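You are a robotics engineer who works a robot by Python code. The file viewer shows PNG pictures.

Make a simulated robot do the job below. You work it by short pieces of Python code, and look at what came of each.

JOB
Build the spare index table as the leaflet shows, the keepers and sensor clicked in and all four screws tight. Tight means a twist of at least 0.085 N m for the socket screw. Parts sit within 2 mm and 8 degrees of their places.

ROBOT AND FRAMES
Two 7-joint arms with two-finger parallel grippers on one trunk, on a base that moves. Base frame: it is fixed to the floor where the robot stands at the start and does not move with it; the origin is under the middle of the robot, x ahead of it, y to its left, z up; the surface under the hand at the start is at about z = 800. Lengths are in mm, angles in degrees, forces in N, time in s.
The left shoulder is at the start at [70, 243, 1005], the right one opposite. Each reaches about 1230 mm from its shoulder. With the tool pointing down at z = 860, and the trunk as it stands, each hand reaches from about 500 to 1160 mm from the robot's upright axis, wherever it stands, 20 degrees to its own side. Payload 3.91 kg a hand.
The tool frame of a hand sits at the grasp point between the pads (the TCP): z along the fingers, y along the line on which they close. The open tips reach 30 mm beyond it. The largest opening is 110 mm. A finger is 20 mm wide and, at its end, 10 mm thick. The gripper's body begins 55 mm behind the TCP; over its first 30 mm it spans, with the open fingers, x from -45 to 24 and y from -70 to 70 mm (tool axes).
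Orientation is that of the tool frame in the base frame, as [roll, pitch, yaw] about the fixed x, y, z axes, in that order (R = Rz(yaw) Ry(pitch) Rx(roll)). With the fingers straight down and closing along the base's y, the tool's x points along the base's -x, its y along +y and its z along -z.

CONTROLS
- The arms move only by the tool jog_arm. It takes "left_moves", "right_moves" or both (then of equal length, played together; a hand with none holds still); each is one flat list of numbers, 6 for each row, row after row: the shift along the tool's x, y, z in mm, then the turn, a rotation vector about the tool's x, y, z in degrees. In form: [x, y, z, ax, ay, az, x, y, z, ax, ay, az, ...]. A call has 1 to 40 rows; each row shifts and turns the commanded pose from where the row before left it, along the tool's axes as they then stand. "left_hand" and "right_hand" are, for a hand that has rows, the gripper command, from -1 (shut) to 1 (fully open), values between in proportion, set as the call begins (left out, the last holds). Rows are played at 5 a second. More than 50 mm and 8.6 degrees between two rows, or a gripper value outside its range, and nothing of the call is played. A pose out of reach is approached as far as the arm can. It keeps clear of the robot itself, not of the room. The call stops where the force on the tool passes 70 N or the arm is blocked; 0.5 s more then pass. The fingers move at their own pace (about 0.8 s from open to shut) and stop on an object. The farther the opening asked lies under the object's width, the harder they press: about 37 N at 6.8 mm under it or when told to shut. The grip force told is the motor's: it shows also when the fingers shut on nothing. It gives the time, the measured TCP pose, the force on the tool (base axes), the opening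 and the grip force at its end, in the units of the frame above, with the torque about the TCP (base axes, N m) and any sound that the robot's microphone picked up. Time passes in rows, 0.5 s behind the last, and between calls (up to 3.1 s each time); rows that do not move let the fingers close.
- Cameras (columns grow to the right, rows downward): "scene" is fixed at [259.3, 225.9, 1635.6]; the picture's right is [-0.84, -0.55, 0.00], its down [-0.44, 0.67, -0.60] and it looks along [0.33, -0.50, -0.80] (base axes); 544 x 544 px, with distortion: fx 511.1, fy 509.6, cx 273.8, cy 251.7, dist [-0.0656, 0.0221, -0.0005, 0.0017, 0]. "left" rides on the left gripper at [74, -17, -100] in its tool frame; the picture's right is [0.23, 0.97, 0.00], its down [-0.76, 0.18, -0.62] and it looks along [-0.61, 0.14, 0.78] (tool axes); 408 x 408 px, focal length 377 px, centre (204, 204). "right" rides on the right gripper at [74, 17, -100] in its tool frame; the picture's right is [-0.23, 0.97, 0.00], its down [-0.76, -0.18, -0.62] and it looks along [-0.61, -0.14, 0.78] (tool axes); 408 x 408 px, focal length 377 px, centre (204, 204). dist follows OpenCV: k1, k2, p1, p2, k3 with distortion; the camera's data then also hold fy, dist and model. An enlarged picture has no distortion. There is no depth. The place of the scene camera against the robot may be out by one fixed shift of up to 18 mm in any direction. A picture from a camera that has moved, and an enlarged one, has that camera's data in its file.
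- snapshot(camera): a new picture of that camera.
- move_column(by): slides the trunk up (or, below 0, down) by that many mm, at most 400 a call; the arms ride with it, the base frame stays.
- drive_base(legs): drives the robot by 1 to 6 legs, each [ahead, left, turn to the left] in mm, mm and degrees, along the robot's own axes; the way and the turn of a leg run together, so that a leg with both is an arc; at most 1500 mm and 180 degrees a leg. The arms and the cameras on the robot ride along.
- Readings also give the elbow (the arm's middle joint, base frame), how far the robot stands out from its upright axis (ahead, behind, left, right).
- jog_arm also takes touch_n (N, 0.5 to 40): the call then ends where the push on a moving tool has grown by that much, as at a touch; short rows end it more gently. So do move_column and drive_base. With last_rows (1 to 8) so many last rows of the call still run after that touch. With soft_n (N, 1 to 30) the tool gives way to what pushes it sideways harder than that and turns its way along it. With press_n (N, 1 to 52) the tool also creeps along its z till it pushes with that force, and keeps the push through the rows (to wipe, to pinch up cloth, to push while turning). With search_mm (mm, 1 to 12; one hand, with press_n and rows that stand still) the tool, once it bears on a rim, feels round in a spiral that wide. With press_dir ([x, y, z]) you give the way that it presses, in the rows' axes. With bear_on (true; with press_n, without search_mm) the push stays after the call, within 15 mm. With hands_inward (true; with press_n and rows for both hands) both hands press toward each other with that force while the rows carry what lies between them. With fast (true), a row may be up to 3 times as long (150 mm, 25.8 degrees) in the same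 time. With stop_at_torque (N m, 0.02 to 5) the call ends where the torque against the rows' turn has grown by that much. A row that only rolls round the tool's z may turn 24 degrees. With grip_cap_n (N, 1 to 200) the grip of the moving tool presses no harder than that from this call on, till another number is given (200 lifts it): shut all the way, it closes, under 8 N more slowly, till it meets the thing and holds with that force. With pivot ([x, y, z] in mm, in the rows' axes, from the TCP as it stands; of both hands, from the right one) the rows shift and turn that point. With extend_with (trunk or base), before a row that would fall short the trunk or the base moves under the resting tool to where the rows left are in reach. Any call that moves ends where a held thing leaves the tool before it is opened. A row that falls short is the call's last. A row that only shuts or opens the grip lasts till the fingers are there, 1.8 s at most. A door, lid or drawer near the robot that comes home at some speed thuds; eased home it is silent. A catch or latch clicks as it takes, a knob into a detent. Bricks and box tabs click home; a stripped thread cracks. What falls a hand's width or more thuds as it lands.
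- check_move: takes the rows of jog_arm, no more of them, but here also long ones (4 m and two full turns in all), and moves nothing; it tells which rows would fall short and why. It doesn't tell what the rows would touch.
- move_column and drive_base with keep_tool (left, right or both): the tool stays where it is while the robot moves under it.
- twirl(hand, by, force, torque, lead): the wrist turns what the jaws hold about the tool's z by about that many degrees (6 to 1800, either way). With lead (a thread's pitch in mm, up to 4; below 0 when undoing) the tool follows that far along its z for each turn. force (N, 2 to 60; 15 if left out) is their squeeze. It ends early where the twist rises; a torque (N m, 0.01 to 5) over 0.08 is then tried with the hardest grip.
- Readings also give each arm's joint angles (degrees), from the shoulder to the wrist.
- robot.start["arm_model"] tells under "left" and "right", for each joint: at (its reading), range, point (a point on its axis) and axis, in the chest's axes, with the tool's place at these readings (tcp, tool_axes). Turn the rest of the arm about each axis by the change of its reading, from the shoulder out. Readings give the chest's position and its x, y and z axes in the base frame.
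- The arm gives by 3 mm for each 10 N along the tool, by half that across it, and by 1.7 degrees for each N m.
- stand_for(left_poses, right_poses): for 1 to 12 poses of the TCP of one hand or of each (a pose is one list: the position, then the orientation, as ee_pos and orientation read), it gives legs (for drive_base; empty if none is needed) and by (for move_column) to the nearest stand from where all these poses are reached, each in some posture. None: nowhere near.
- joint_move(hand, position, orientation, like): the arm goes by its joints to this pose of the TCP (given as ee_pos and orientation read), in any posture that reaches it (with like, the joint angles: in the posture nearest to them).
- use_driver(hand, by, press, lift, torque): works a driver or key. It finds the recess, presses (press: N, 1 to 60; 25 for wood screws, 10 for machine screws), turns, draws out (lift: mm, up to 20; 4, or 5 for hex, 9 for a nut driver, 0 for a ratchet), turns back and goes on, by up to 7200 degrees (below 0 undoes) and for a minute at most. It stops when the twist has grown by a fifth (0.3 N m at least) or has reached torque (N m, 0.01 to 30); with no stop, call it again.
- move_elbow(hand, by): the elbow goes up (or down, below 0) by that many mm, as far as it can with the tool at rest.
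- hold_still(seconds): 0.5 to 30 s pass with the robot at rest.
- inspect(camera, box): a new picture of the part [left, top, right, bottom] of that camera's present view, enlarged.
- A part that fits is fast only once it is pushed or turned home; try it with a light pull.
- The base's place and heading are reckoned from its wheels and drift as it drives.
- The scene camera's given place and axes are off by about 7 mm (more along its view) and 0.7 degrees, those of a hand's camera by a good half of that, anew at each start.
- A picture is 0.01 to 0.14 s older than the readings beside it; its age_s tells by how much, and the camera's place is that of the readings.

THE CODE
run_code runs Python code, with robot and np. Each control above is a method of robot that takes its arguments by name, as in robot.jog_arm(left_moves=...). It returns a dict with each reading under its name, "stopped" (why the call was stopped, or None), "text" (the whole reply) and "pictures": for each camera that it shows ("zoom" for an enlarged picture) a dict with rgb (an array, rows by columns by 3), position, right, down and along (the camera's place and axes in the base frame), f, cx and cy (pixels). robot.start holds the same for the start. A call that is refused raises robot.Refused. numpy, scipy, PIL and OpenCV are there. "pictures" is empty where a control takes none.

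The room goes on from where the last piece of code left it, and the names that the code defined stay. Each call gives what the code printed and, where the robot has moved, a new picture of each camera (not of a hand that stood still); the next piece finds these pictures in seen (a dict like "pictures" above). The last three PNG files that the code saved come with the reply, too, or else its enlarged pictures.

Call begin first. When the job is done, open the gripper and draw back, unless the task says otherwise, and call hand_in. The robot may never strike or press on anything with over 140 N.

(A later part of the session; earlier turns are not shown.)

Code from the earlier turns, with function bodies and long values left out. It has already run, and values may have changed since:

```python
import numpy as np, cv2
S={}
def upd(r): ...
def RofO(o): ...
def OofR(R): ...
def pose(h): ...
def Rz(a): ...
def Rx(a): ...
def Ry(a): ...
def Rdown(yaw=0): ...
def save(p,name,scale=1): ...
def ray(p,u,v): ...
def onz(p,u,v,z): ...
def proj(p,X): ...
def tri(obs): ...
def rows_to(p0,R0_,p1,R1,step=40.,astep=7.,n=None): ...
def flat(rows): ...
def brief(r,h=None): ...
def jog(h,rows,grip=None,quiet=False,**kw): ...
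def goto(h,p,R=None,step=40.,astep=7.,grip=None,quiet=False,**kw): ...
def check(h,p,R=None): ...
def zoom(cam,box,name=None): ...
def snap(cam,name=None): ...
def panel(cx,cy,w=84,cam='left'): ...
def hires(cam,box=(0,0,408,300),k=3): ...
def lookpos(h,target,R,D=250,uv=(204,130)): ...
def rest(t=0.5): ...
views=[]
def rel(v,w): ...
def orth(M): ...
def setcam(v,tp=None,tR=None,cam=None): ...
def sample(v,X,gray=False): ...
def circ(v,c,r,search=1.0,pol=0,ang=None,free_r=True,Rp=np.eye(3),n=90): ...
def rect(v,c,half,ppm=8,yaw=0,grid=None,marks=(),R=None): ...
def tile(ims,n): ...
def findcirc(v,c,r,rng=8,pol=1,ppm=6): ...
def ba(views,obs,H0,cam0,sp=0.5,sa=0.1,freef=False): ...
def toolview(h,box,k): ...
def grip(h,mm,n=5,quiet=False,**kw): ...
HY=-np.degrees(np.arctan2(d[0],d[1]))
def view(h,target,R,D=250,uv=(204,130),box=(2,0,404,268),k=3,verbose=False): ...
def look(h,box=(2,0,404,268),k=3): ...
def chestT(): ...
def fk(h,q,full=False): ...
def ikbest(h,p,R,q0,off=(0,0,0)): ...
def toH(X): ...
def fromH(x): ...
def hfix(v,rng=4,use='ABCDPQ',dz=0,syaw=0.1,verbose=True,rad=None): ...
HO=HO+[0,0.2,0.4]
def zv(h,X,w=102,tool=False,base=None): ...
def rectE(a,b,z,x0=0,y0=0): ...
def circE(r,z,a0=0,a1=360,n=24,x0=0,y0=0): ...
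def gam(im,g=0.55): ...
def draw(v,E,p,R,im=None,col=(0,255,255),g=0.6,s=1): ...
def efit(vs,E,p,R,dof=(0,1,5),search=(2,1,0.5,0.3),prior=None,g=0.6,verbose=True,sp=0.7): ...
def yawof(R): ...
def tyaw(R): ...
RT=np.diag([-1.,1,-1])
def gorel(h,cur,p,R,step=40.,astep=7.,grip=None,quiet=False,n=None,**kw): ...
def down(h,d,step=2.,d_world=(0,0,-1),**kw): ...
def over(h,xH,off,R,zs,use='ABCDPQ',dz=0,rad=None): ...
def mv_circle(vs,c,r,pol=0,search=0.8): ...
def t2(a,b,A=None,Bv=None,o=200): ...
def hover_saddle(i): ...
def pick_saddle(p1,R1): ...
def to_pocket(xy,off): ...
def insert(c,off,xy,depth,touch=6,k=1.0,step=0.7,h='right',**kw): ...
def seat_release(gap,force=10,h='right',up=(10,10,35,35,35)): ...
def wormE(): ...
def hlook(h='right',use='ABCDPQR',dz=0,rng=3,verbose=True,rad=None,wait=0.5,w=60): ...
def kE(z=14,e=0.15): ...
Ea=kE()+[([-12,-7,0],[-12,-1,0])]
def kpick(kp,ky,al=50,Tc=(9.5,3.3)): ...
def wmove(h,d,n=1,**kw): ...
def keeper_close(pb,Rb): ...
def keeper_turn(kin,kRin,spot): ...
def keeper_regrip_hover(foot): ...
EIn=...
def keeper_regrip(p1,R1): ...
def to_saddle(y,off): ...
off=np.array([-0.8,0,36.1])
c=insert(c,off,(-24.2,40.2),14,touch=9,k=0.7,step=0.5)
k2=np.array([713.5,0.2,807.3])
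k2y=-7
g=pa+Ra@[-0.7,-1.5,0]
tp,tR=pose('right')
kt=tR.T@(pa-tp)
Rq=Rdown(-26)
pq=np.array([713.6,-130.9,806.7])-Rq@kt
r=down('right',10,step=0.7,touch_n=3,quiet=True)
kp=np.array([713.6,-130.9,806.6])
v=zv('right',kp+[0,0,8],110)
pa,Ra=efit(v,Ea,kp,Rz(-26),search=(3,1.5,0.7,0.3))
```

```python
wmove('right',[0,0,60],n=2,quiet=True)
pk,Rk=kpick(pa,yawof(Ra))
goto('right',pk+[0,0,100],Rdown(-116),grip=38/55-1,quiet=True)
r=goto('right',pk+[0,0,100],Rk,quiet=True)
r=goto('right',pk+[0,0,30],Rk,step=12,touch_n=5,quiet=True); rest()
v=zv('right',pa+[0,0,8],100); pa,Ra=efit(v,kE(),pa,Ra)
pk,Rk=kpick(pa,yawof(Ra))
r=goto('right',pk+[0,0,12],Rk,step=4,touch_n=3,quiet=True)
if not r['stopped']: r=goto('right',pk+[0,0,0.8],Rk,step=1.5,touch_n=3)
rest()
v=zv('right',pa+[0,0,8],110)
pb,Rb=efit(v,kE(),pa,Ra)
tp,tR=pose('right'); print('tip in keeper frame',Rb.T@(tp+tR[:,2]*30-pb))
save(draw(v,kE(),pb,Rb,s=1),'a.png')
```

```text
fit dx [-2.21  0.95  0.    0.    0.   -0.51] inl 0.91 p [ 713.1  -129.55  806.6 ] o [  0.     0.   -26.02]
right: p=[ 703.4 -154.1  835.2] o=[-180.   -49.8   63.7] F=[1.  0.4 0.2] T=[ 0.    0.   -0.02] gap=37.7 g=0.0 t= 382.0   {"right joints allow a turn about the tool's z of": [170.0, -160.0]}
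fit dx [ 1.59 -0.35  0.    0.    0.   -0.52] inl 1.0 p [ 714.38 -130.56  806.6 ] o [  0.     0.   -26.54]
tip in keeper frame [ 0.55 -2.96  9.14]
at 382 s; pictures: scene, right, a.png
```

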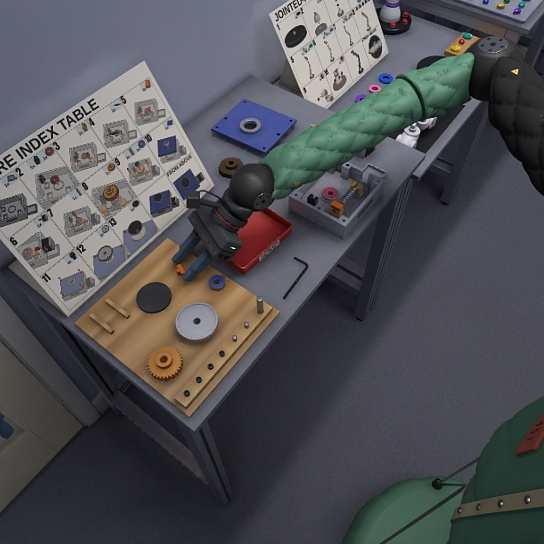

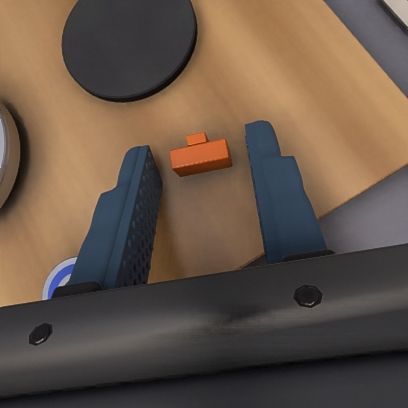

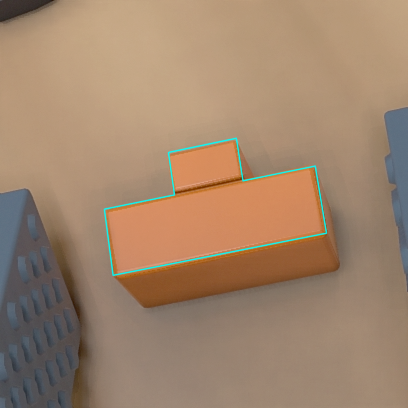

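```python
kin,kRin=keeper_close(pb,Rb)
assert 21<S['right_finger_gap']<25
pp,Rp,foot=keeper_turn(kin,kRin,(748,-135))
r=goto('right',pp+[0,0,30],Rp,step=10,touch_n=3,quiet=True)
r=goto('right',pp+[0,0,7],Rp,step=5,touch_n=3,quiet=True)
r=down('right',11,step=0.6,touch_n=2.5,quiet=True); tp,tR=pose('right'); print(r['stopped'] is not None,tp+tR@foot)
rest(); v=zv('right',kin+kRin@[0,0,8],110,tool=True)
save(draw(v,kE(),kin,kRin,s=1),'a.png')
```

```text
right: p=[ 701.7 -154.6  836.1] o=[-180.   -49.8   63.7] F=[0.8 0.1 0.3] T=[-0.06 -0.01  0.01] gap=37.7 g=0.0 t= 383.2   {"right joints allow a turn about the tool's z of": [170.0, -160.0]}
right: p=[ 702.  -154.7  835.7] o=[-179.8  -49.8   63.6] F=[0.  0.  0.6] T=[ 0.   -0.03  0.  ] gap=22.7 g=37.1 t= 384.3   {"right joints allow a turn about the tool's z of": [170.0, -160.0]}
right: p=[ 701.1 -155.1  926.3] o=[-179.8  -49.8   63.6] F=[0.1 0.6 0. ] T=[ 0.01 -0.01  0.02] gap=22.7 g=37.0 t= 386.9   {"right joints allow a turn about the tool's z of": [250.0, -160.0]}
fit dx [-0.25 -0.85 -0.04 -0.54  0.    0.  ] inl 0.97 p [-5.3  -0.25 38.87] o [129.66   0.31  90.09]
right: p=[ 726.  -134.8  917.7] o=[180.   39.7 179.7] F=[ 0.3 -0.2  0.3] T=[ 0.01  0.01 -0.03] gap=22.7 g=37.3 t= 393.4   {"right joints allow a turn about the tool's z of": [310.0, -100.0]}
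[110.5, 36.1, -115.3, 115.9, -123.2, 66.2, -89.0] [435.1, -584.8, 1220.9]
True [ 748.34 -136.05  807.88]
at 401 s; pictures: scene, right, a.png
```

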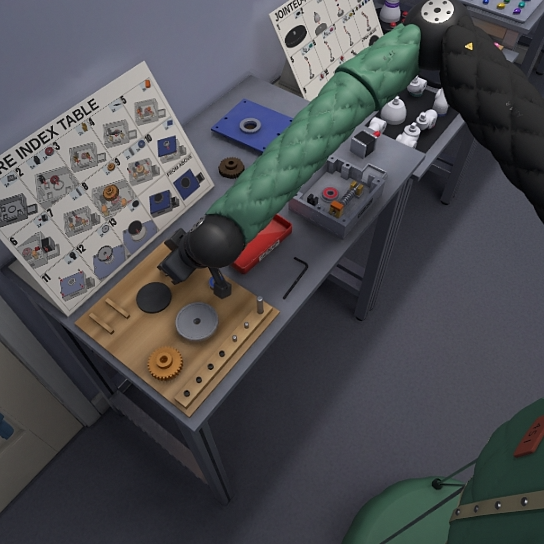

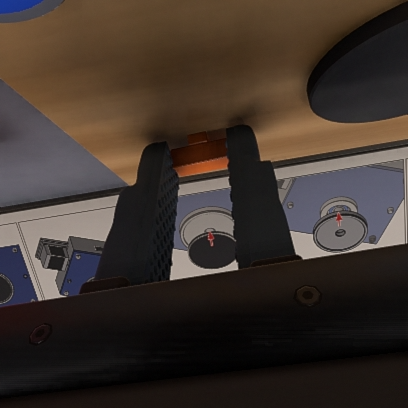

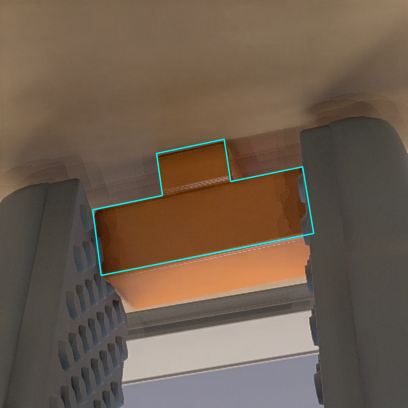

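```python
p1,R1=keeper_regrip_hover(foot)
```

```text
fit dx [-0.83 -0.23  0.    0.    0.    0.4 ] inl 0.83 p [ 747.56 -136.28  806.7 ] o [0.  0.  0.4]
at 408 s; pictures: scene, right, a.png
```

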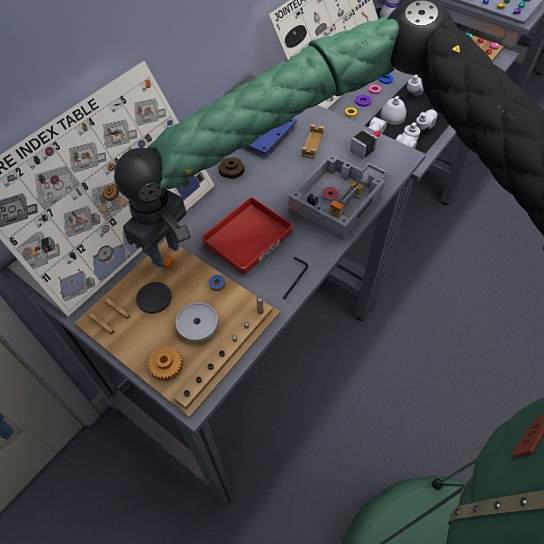

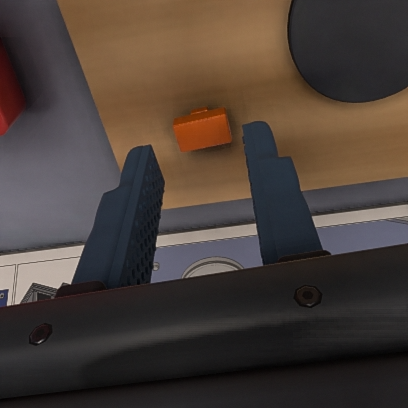

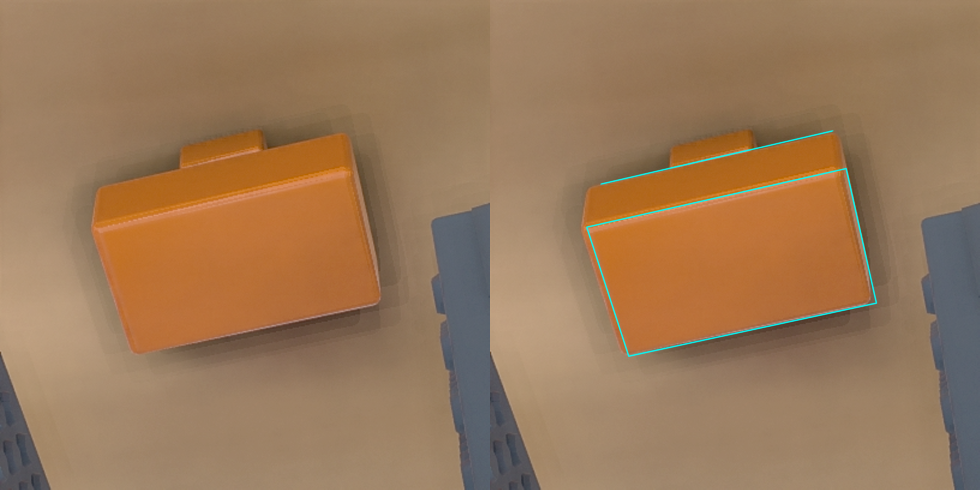

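```python
def keeper_regrip(p1,R1):
    r=goto('right',[p1[0],p1[1],806.7+6+30],Rdown(yawof(R1)),step=5,touch_n=4)
    grip('right',0,n=4); tp,tR=pose('right'); pt=tR.T@(p1-tp); pt[1]=0; print(pt)
    wmove('right',[0,0,15],n=3,quiet=True); wmove('right',[0,0,90],n=3,quiet=True); rest()
    v=zv('right',[0,0,30],100,tool=True)
    p2,R2=efit(v,EIn,pt,RT,dof=(0,1),search=(1.5,0.6,0.3))
    return p2,R2,draw(v,EIn,p2,R2,s=1.)
off,R2,im=keeper_regrip(p1,R1); save(im,'b.png')
c=to_saddle(-39.8,off)
```

```text
right: p=[ 748.9 -136.7  842.5] o=[-179.9    0.1 -179.6] F=[ 0.2  1.2 -0.2] T=[ 0.    0.   -0.03] gap=35.9 g=0.0 t= 409.1   {"right joints allow a turn about the tool's z of": [300.0, -50.0]}
right: p=[ 749.1 -136.3  842.1] o=[-179.8    0.  -179.6] F=[ 0.   0.9 -0.1] T=[ 0.   -0.02 -0.01] gap=22.7 g=37.0 t= 410.5   {"right joints allow a turn about the tool's z of": [300.0, -50.0]}
[ 1.54  0.   35.4 ]
fit dx [0.79 0.09 0.   0.   0.   0.  ] inl 0.85 p [ 0.75  0.09 35.4 ] o [180.   0. 180.]
held point at [-22.88 -39.81  46.62] tilt [ 0.39 -0.09  0.12] corr [-0.44 -0.9  -0.17]
held point at [-24.77 -39.35  15.35] tilt [ 0.1  -0.2  -0.04] corr [ 0.53  0.76 -0.93]
held point at [-24.53 -39.64  -4.58] tilt [-0.09  0.21 -0.4 ] corr [-0.8  -0.43  0.04]
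at 423 s; pictures: scene, right, b.png, a.png
```

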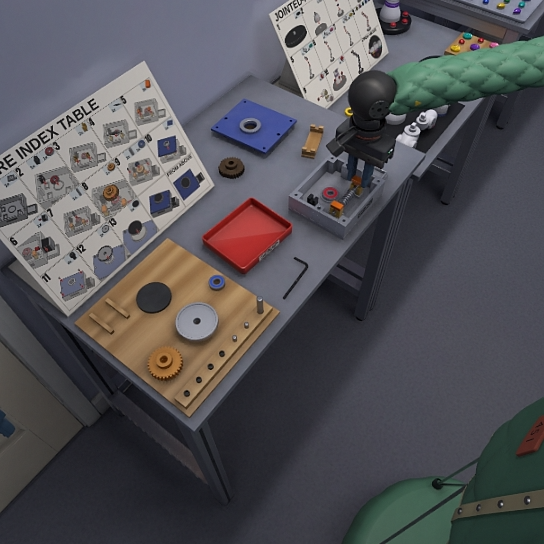

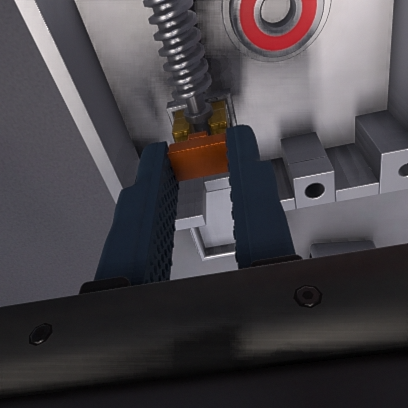

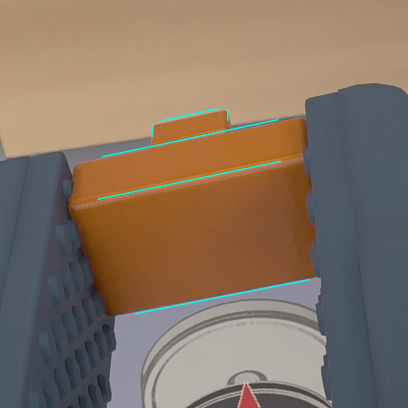

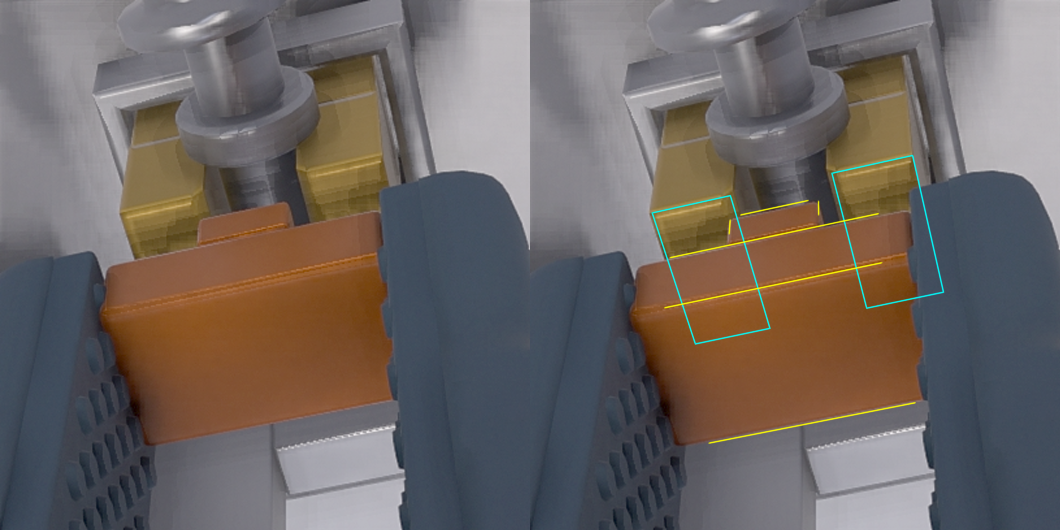

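```python
c=insert(c,off,(-24.0,-39.8),14.5,touch=9,k=0.8,step=0.5)
v=zv('right',fromH([-24,-40,-10]),110,base=c); save(gam(v['rgb'],0.7),'a.png',1.3)
```

```text
stop None F [0.1, 0.3, 2.7] [-0.4, 0.0, 2.8] T [0.04, -0.06, -0.01] held point [-24.17 -38.75 -12.89]
at 429 s; pictures: scene, right, a.png
```

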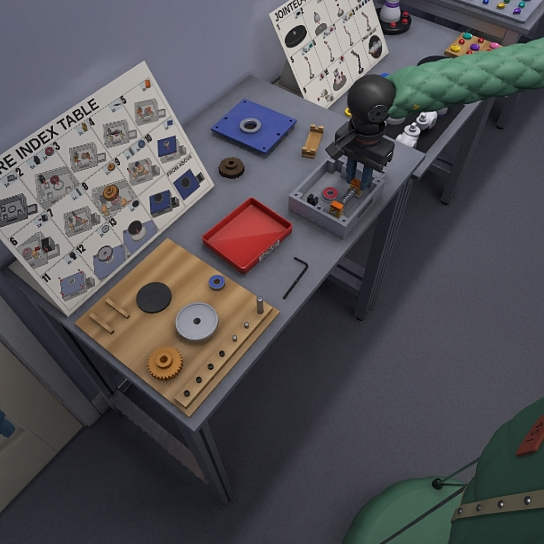

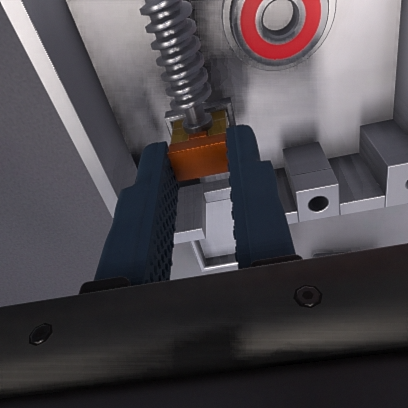

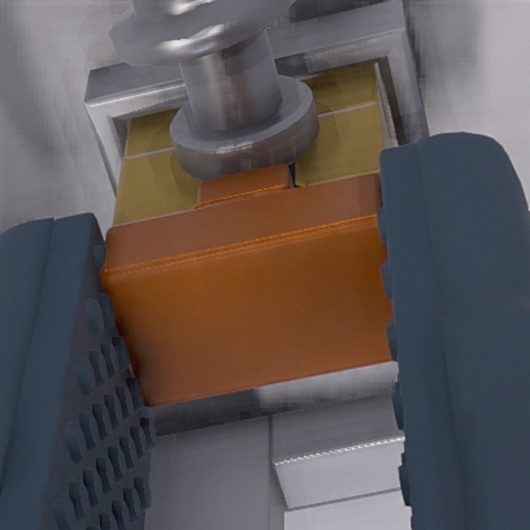

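```python
wmove('right',[0,0,1.8],quiet=True)
wmove('right',Rz(HY)@[0,-1.5,0],quiet=True)
c=hlook(verbose=False); print(toH(c[0]+c[1]@off),S['right_contact_force'])
c=insert(c,off,(-24.1,-40.2),8,touch=9,k=0.6,step=0.5)
v=zv('right',fromH([-24,-40,-10]),110,base=c); save(gam(v['rgb'],0.7),'a.png',1.3)
```

```text
[-23.63 -41.09 -11.6 ] [-0.9, -0.2, 0.3]
stop snap F [1.9, -0.8, 1.4] [2.0, 0.1, 1.8] T [0.0, -0.09, 0.0] held point [-24.25 -39.99 -14.22]
at 434 s; pictures: scene, a.png
```

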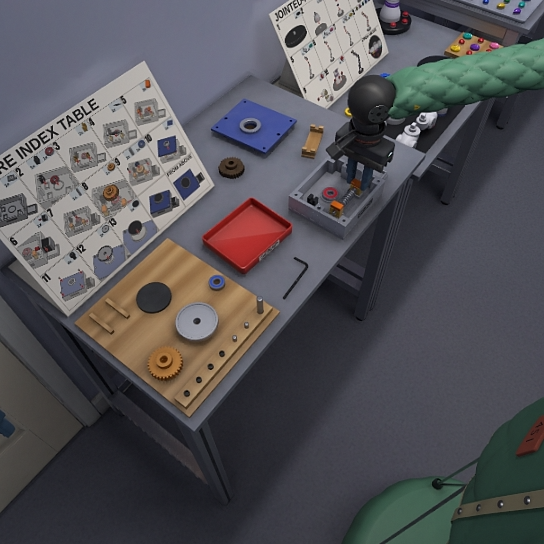

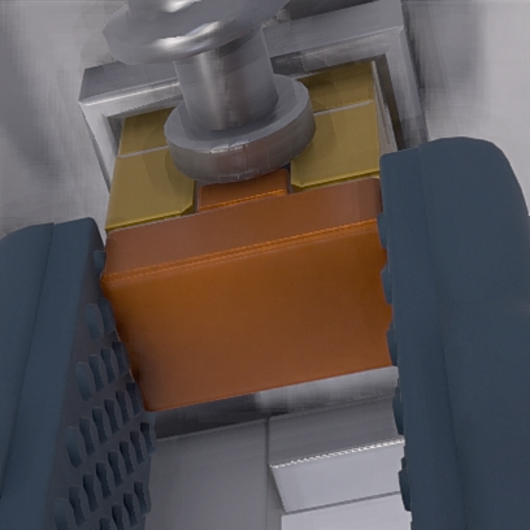

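```python
seat_release(29,force=8)
grip('right',110,n=2,quiet=True)
v=view('right',fromH([-15,-20,-15]),Rdown(HY),270); hfix(v)
E=rectE(24,14,-1,-24,40)+rectE(24,14,-1,-24,-40)
save(draw(v,E,HO,Rz(HY),g=0.8)[60:560,0:1100],'a.png'); VH=v
M1=view('right',[585,-680,830],Rdown(0),260); M2=view('right',[585,-680,830],Rdown(-90),260)
save(np.hstack([M1['rgb'][150:700,300:900],M2['rgb'][150:700,300:900]]),'b.png')
```

```text
seat None [2.7, 0.0, 1.0] [-24.22 -41.49  22.28]
holes CDQ corr [ 0.14 -0.07 -1.23  0.   -0.02 -0.06] rms 0.41 tcpH [-56.58  -9.23 119.54]
at 450 s; pictures: scene, right, a.png, b.png
```

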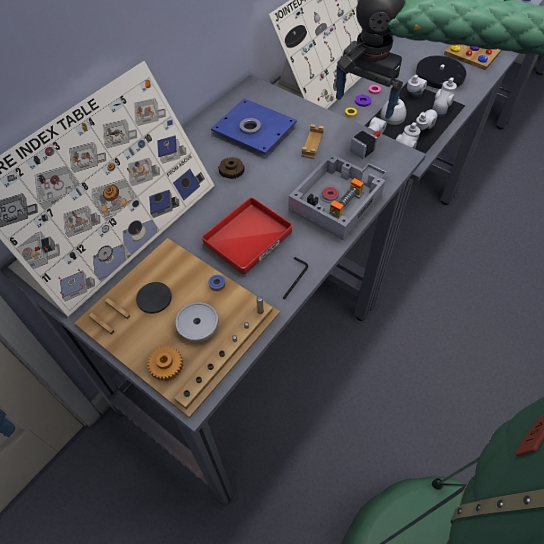

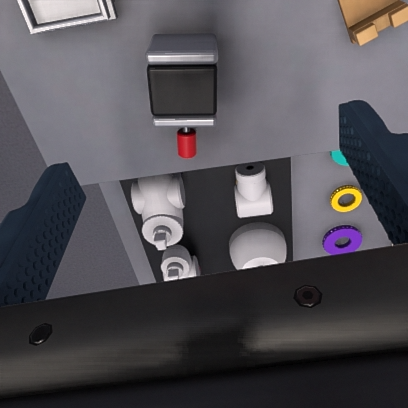

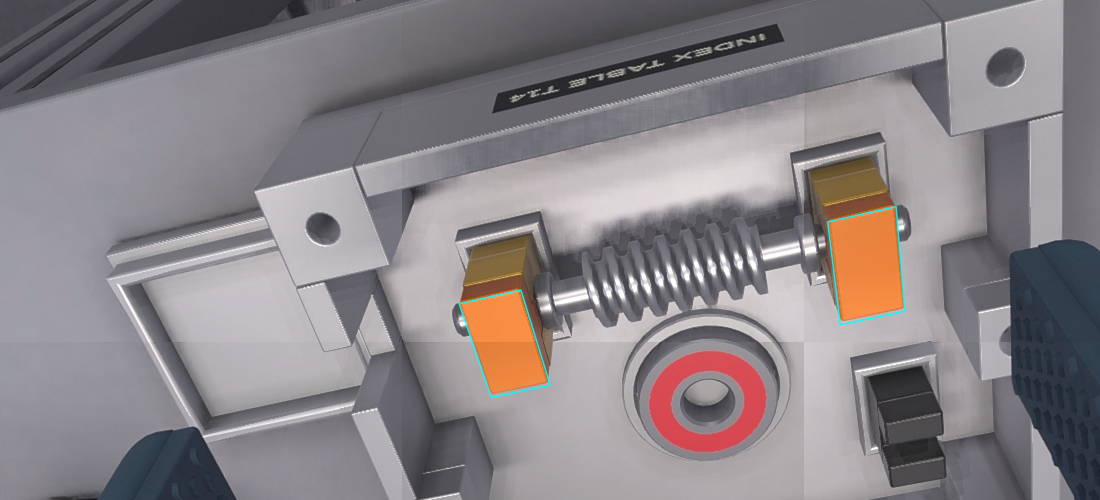

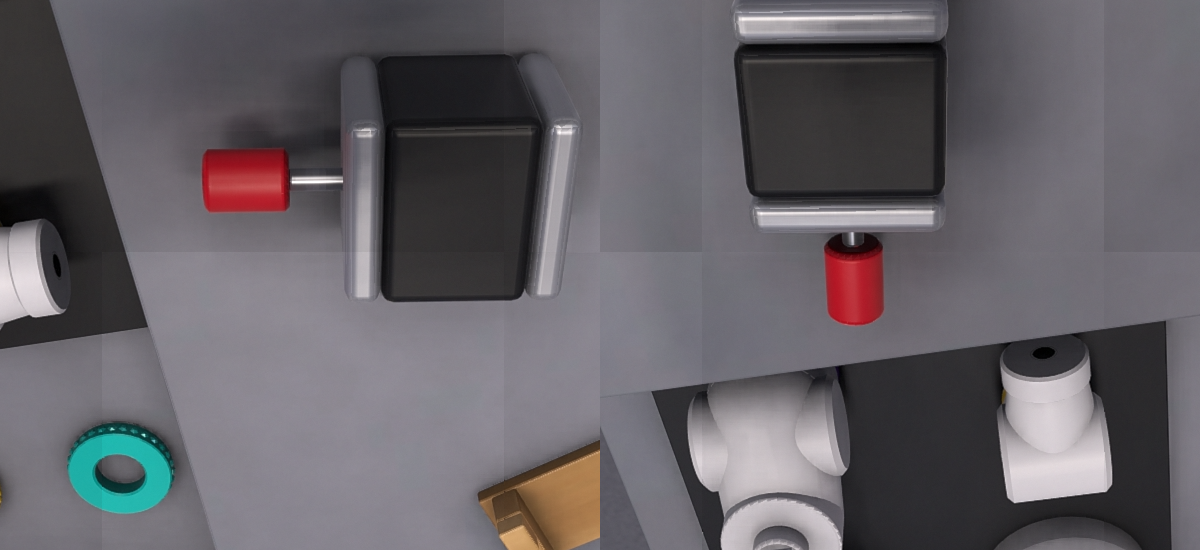

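```python
HOold=HO-[0,0.2,0.4]
ims=[rect(views[i],HOold+Rz(HY)@[-24,-106,-40],(30,34),7,HY,grid=5) for i in (11,5,9)]
save(tile(ims,3),'a.png')
for i in (11,5,9): print(Rz(HY).T@(views[i]['position']-HOold))
cs=[tri([(M1,a[0]+300,a[1]+150),(M2,b[0]-300,b[1]+150)]) for a,b in (((387,124),(750,194)),((539,121),(737,48)),((522,298),(944,46)),((384,298),(942,194)),((246,180),(855,283)))]
for c_ in cs: print(c_)
P=np.array([c_[0] for c_ in cs]); mc=P[:4].mean(0); d=P[0]+P[3]-P[1]-P[2]; my=np.degrees(np.arctan2(d[1],d[0])); print(mc,my)
save(tile([rect(vv,[mc[0],mc[1],z]+Rz(my)@[15,0,0],(45,28),6,my,grid=5) for vv,z in ((M1,843),(M2,843),(M1,822),(M2,822))],4),'b.png')
```

```text
[-124.83  -92.55  250.13]
[ 35.9  -45.24 300.63]
[-40.58  18.81 301.27]
(array([ 558.11, -657.48,  838.13]), [0.24, 0.24])
(array([ 564.81, -627.67,  837.65]), [0.34, 0.34])
(array([ 604.51, -635.92,  838.41]), [0.53, 0.53])
(array([ 597.72, -666.06,  838.15]), [0.74, 0.74])
(array([ 571.2 , -691.72,  820.44]), [0.98, 0.98])
[ 581.29 -646.78  838.08] -102.68269697495754
at 450 s; pictures: a.png, b.png
```

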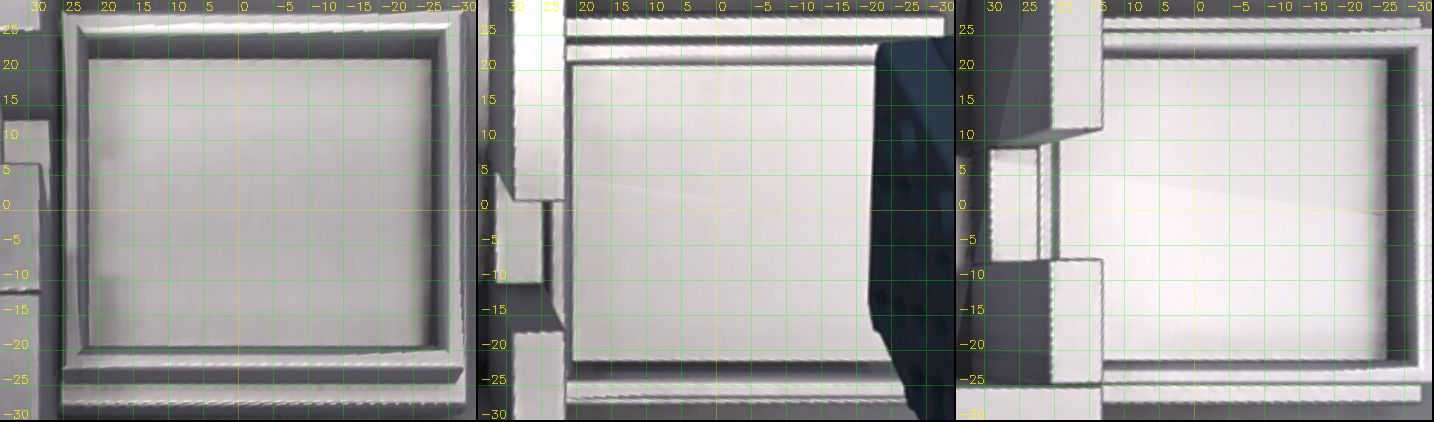

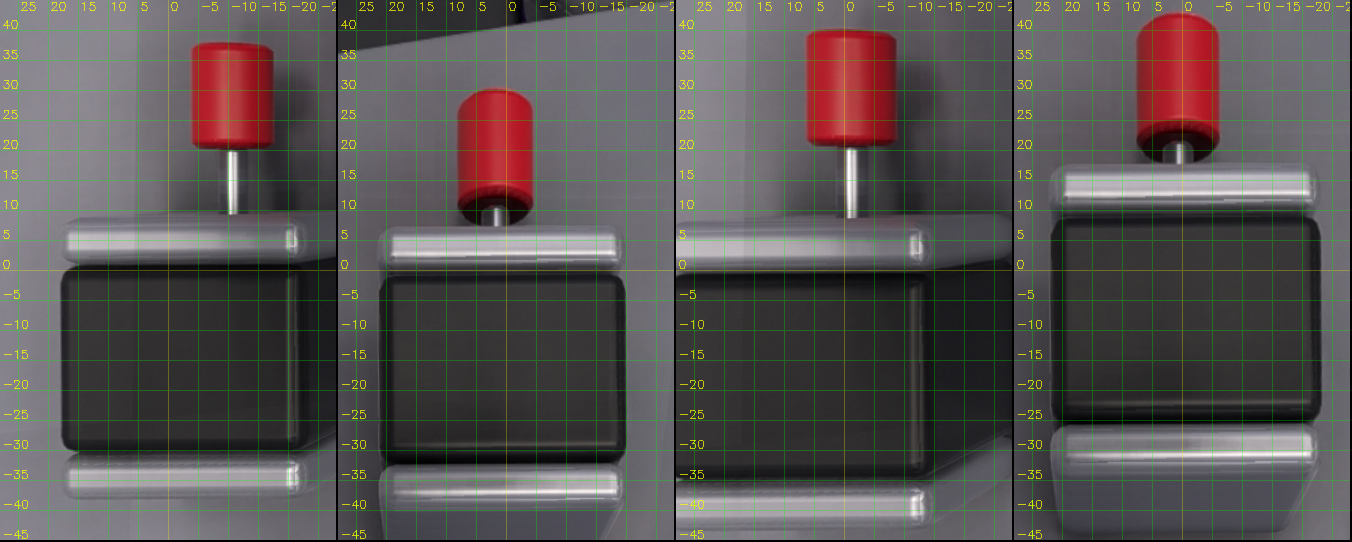

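```python
goto('right',[mc[0],mc[1],940],Rdown(my),grip=58/55-1,quiet=True)
goto('right',[mc[0],mc[1],895],Rdown(my),step=15); rest()
mp=np.array([mc[0],mc[1],801.]); v=zv('right',mp+[0,0,30],190)
# motor frame: x toward the shaft, origin bottom centre
EM=[([-14,s*20.8,41],[14,s*20.8,41]) for s in (1,-1)]+[([s*16,-16,41],[s*16,16,41]) for s in (1,-1)]
p1,R1=efit(v,EM,mp,Rz(my),search=(2.5,1.2,0.6))
save(draw(v,EM+rectE(48,42,0)+rectE(48,42,42),p1,R1,s=1.5),'a.png')
```

```text
right: p=[ 581.1 -647.2  895. ] o=[-179.8    0.2   77.4] F=[0.5 0.4 0. ] T=[-0.02  0.   -0.02] gap=58.2 g=0.1 t= 452.2   {"right joints allow a turn about the tool's z of": [220.0, -120.0]}
fit dx [0.22 0.44 0.   0.   0.   0.22] inl 0.56 p [ 581.67 -647.1   801.  ] o [   0.      0.   -102.47]
at 453 s; pictures: scene, right, a.png
```

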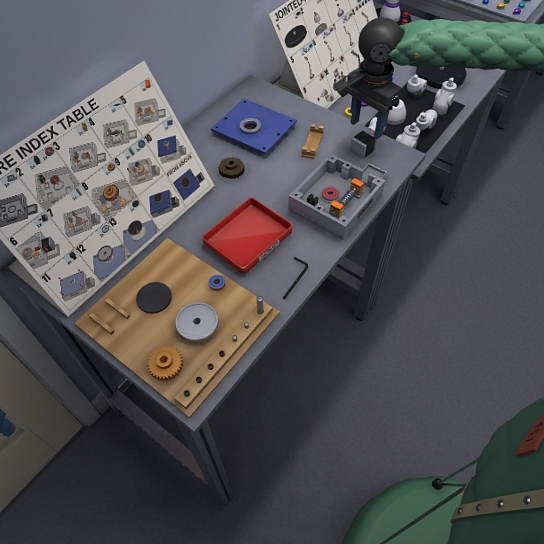

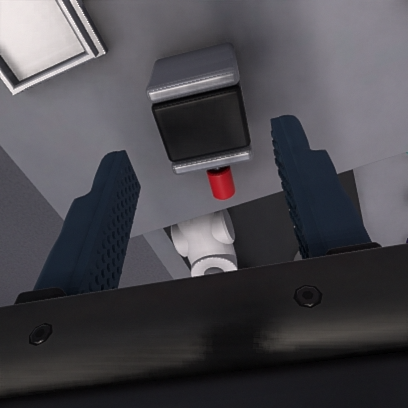

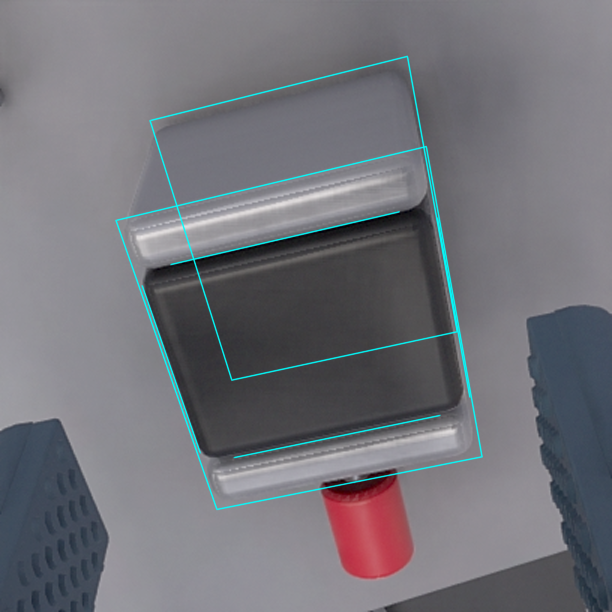

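```python
r=goto('right',[p1[0],p1[1],853],Rdown(yawof(R1)),step=7,touch_n=5)
grip('right',0,n=4); tp,tR=pose('right'); pt=tR.T@(p1-tp); pt[1]=0; print(pt)
wmove('right',[0,0,12],n=3,quiet=True); wmove('right',[0,0,90],n=5); rest()
v=zv('right',[0,0,25],200,tool=True)
def rbox(L,W,H,r,vdir):  # silhouette lines of the rounded cross edges
    return []
EM2=[([s*16,-14,41],[s*16,14,41]) for s in (1,-1)]+[([-23.4,-15,1.2],[-23.4,15,1.2]),([22.9,-15,41.3],[22.9,10,41.3])]
save(draw(v,EM2+rectE(48,42,0),pt,RT,s=1.6),'a.png')
```

```text
right: p=[ 582.8 -646.6  854. ] o=[-179.8    0.2   77.4] F=[-0.2 -0.2  0. ] T=[0.01 0.01 0.04] gap=58.2 g=0.1 t= 454.8   {"right joints allow a turn about the tool's z of": [220.0, -120.0]}
right: p=[ 583.  -646.9  854. ] o=[-179.8    0.2   77.4] F=[-0.6  0.3  0.1] T=[-0.07  0.    0.  ] gap=41.8 g=37.2 t= 455.9   {"right joints allow a turn about the tool's z of": [220.0, -120.0]}
[-0.3   0.   53.01]
right: p=[ 581.8 -644.2  955.9] o=[-179.8    0.1   77.4] F=[-0.1  0.4 -3.9] T=[0.02 0.01 0.01] gap=41.8 g=37.0 t= 458.4   {"right joints allow a turn about the tool's z of": [220.0, -120.0]}
at 459 s; pictures: scene, right, a.png
```

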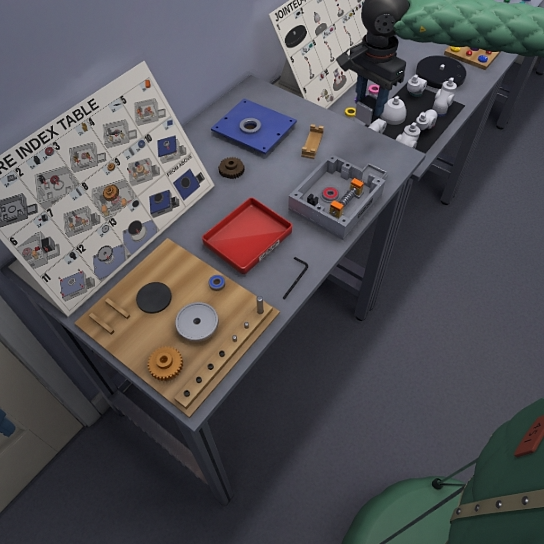

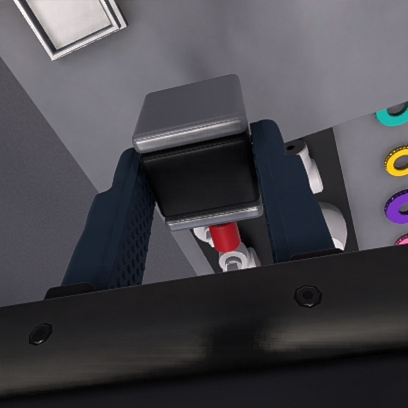

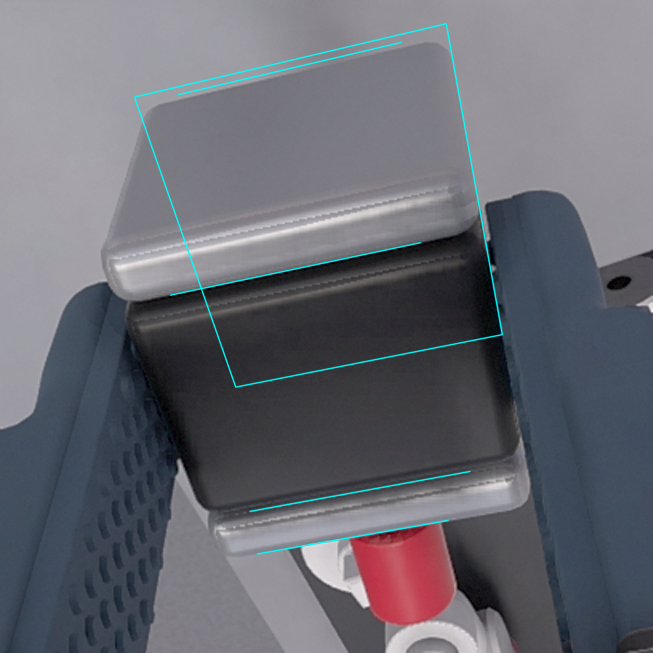

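```python
off=np.array([-0.5,0,53.]); RM=Rdown(HY-270)
goto('right',fromH([-24,-109,115]),Rdown(-188),astep=6,quiet=True)
c=over('right',(-24,-109),off,RM,(55,22))
print(S['right_joint angles'])
v=look('right'); hfix(v); save(v['rgb'][100:,200:1100],'a.png')
```

```text
held point at [ -24.03 -109.76   52.26] tilt [-0.01 -0.09  0.1 ] corr [-0.72 -0.64 -0.11]
held point at [ -24.21 -109.48   24.16] tilt [-0.09  0.11 -0.28] corr [-0.7   0.52 -0.02]
[112.8, 84.7, -110.0, 119.8, -87.1, 91.2, 128.7]
holes D corr [-0.59  0.58  0.    0.    0.    0.  ] rms 0.0 tcpH [ -24.   -109.92   77.18]
at 468 s; pictures: scene, right, a.png
```

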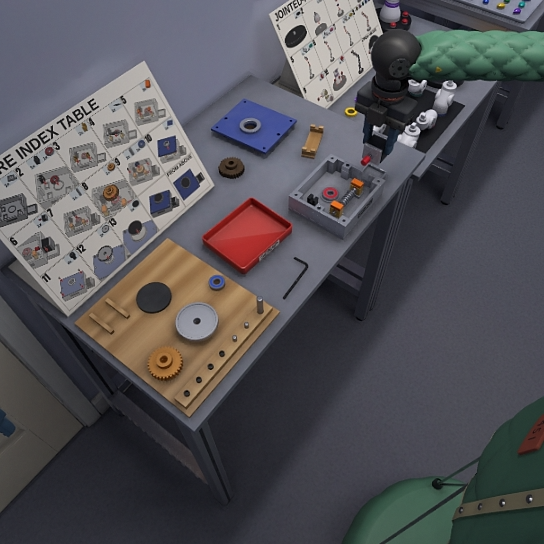

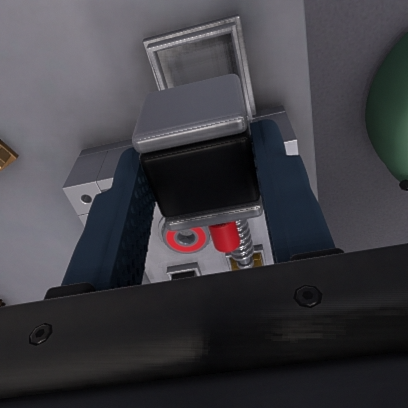

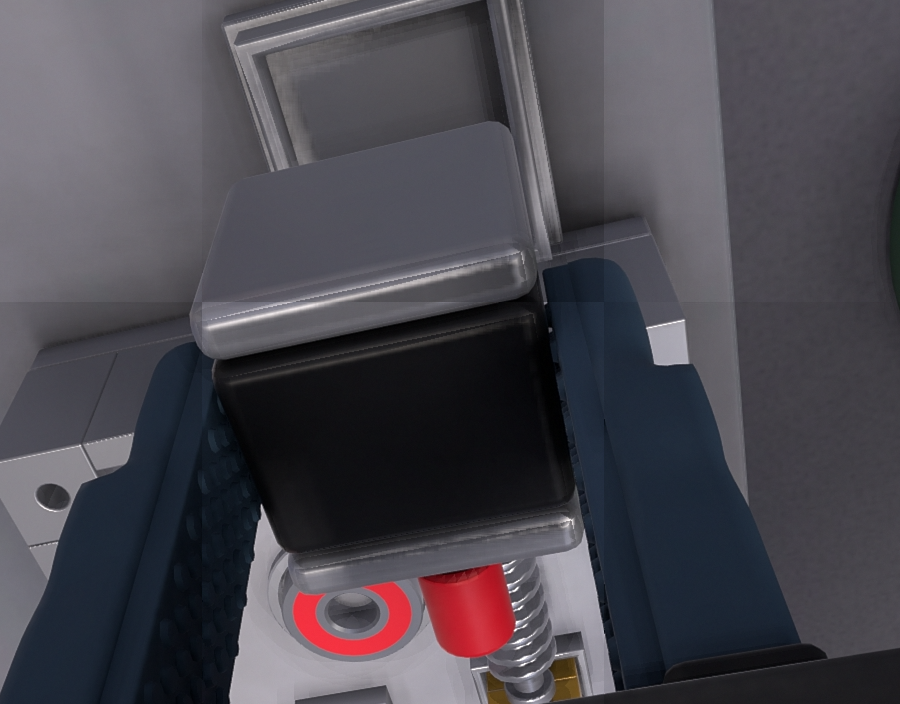

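```python
c=hlook(wait=0)
for z in (-5,-27):
    r=gorel('right',c,fromH([-24,-109.1,z])-RM@off,RM,step=5,touch_n=4,quiet=True); print(r['stopped'],r['right_contact_force'])
    c=hlook() or pose('right'); print(toH(c[0]+c[1]@off))
    if r['stopped']: break
v=zv('right',fromH([-24,-128,-30]),150,base=c)
im=draw(v,rectE(49,55,7)+rectE(43,49,5.5),fromH([-24,-109.1,-40]),Rz(HY),s=1.5); draw(v,rectE(48,42,0),c[0]+c[1]@off,c[1],im,(255,255,0),s=1.5)
save(np.hstack([draw(v,[],p1,R1,s=1.5),im]),'a.png')
```

```text
holes DR corr [-0.55  0.63 -0.11 -0.01  0.    0.01] rms 0.2 tcpH [ -23.97 -109.88   77.07] tilt [-0.01  0.16 89.72]
None [-0.3, -0.1, -3.2]
holes DR corr [-1.05 -0.23 -0.45 -0.02  0.    0.01] rms 0.38 tcpH [ -23.46 -110.1    47.73] tilt [ 0.06 -0.37 90.21]
[ -23.28 -109.35   -5.27]
None [0.0, 0.1, -4.0]
holes D corr [-0.25 -0.77 -0.14 -0.    0.   -0.01] rms 0.01 tcpH [ -24.77 -109.73   26.84] tilt [ 0.39  0.24 90.2 ]
[ -25.15 -109.14  -26.16]
at 472 s; pictures: scene, right, a.png
```

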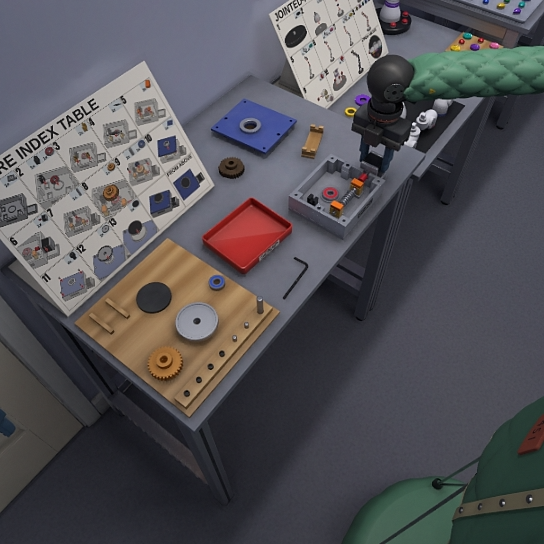

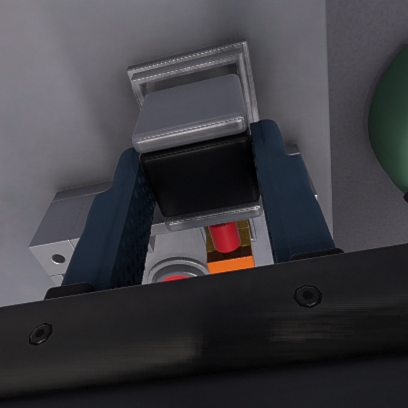

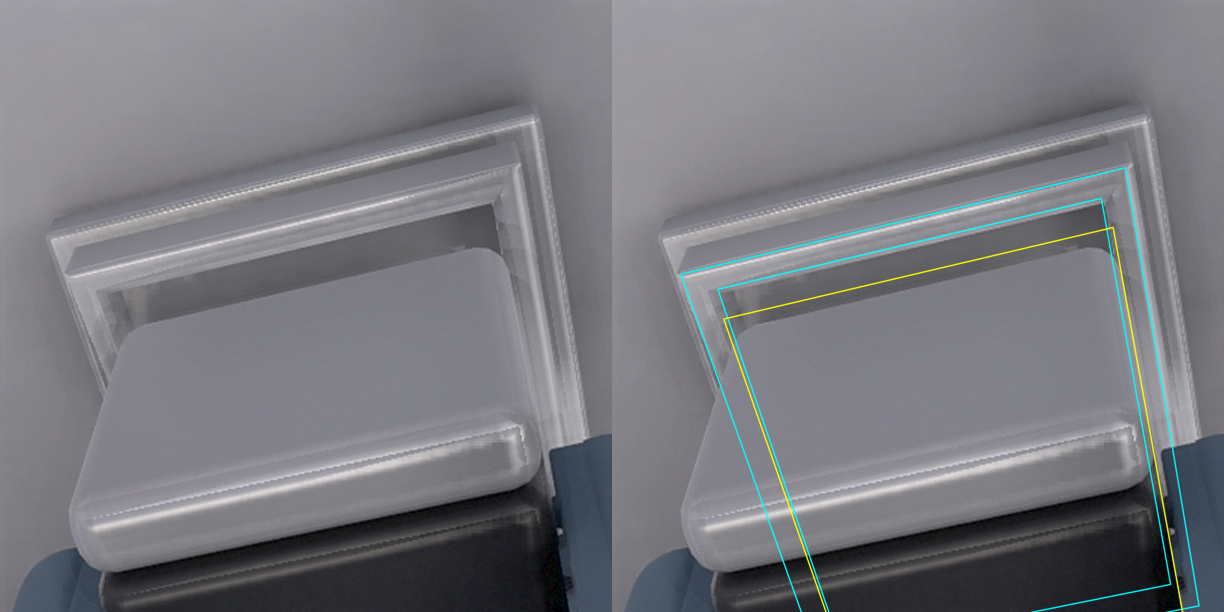

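```python
c=insert(c,off,(-24,-109.2),19,touch=6,k=0.8,step=0.7)
v=zv('right',fromH([-24,-128,-30]),150,base=c); save(gam(v['rgb'],0.7),'a.png',1.3)
```

```text
stop None F [-0.1, -0.7, -2.1] [0.3, -0.3, -2.9] T [0.01, -0.01, -0.03] held point [ -23.36 -108.68  -29.97]
at 476 s; pictures: scene, right, a.png
```

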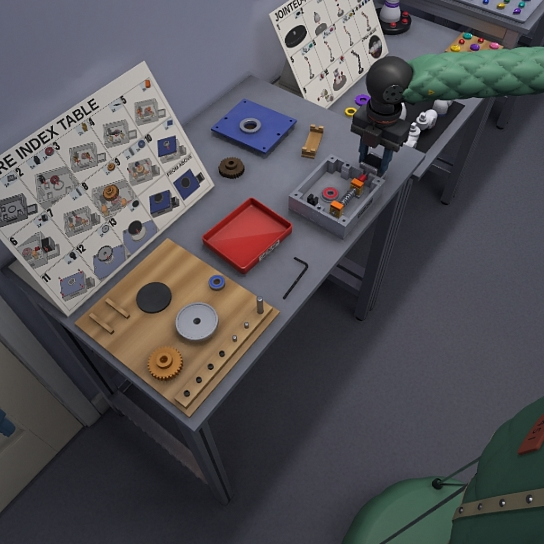

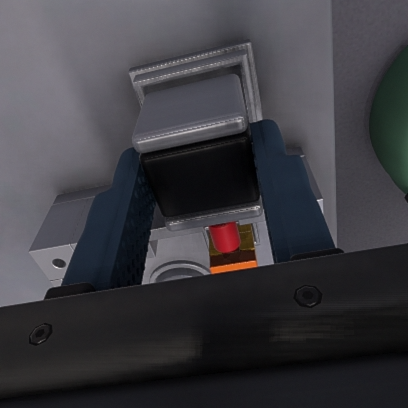

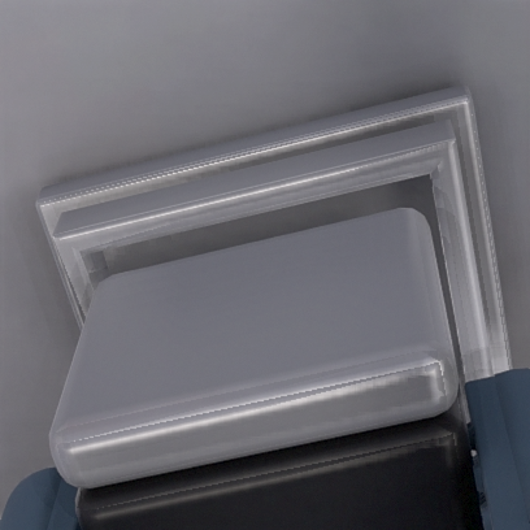

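```python
wmove('right',[0,0,1.5],quiet=True)
wmove('right',Rz(HY)@[-0.5,-1.3,0],quiet=True)
c=hlook(verbose=False); print(toH(c[0]+c[1]@off),S['right_contact_force'])
v=zv('right',fromH([-24,-56,-12]),70,base=c)
def circY(r,y,z,x=-24): 
    t=np.radians(np.arange(0,361,15)); P=np.stack([x+r*np.cos(t),y+0*t,z+r*np.sin(t)],1); return [(P[i],P[i+1]) for i in range(24)]
hp=toH(c[0]+c[1]@off)
im=draw(v,circY(4,-52.5,-19),HO,Rz(HY),s=1.3); draw(v,circY(7,hp[1]+55,hp[2]+21,hp[0]),HO,Rz(HY),im,(255,255,0),s=1.3)
z=zoom('scene',[335,150,395,210])
save(np.hstack([im,cv2.resize(z['rgb'].astype(np.uint8),im.shape[1::-1])]),'a.png')
```

```text
[ -25.01 -111.    -28.44] [-0.4, -0.4, -3.1]
at 477 s; pictures: scene, a.png
```

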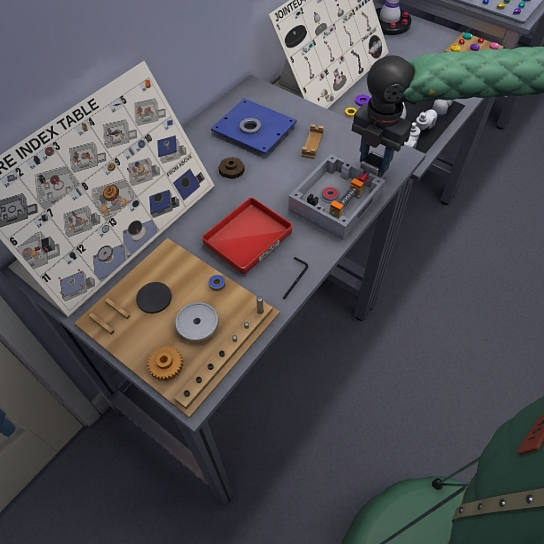

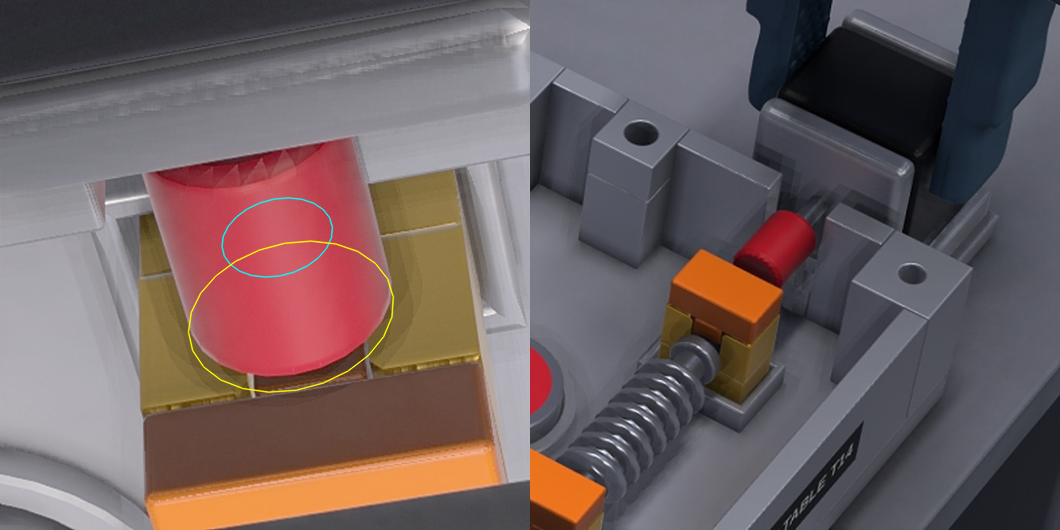

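```python
r=rest(2); F0=np.array(r['right_contact_force']); T0=np.array(r['right_ft_torque']); print(F0,T0)
c=insert(c,off,(-24.1,-109.8),15,touch=6,k=0.7,step=0.6)
v=zv('right',fromH([-24,-128,-30]),150,base=c); save(gam(v['rgb'],0.7),'a.png',1.3)
```

```text
[ 0.  -0.1 -2.8] [ 0.    0.01 -0.02]
stop None F [-1.1, -0.7, -2.4] [-1.0, -1.0, -2.9] T [0.0, 0.05, 0.04] held point [ -23.37 -109.4   -30.59]
at 482 s; pictures: scene, a.png
```

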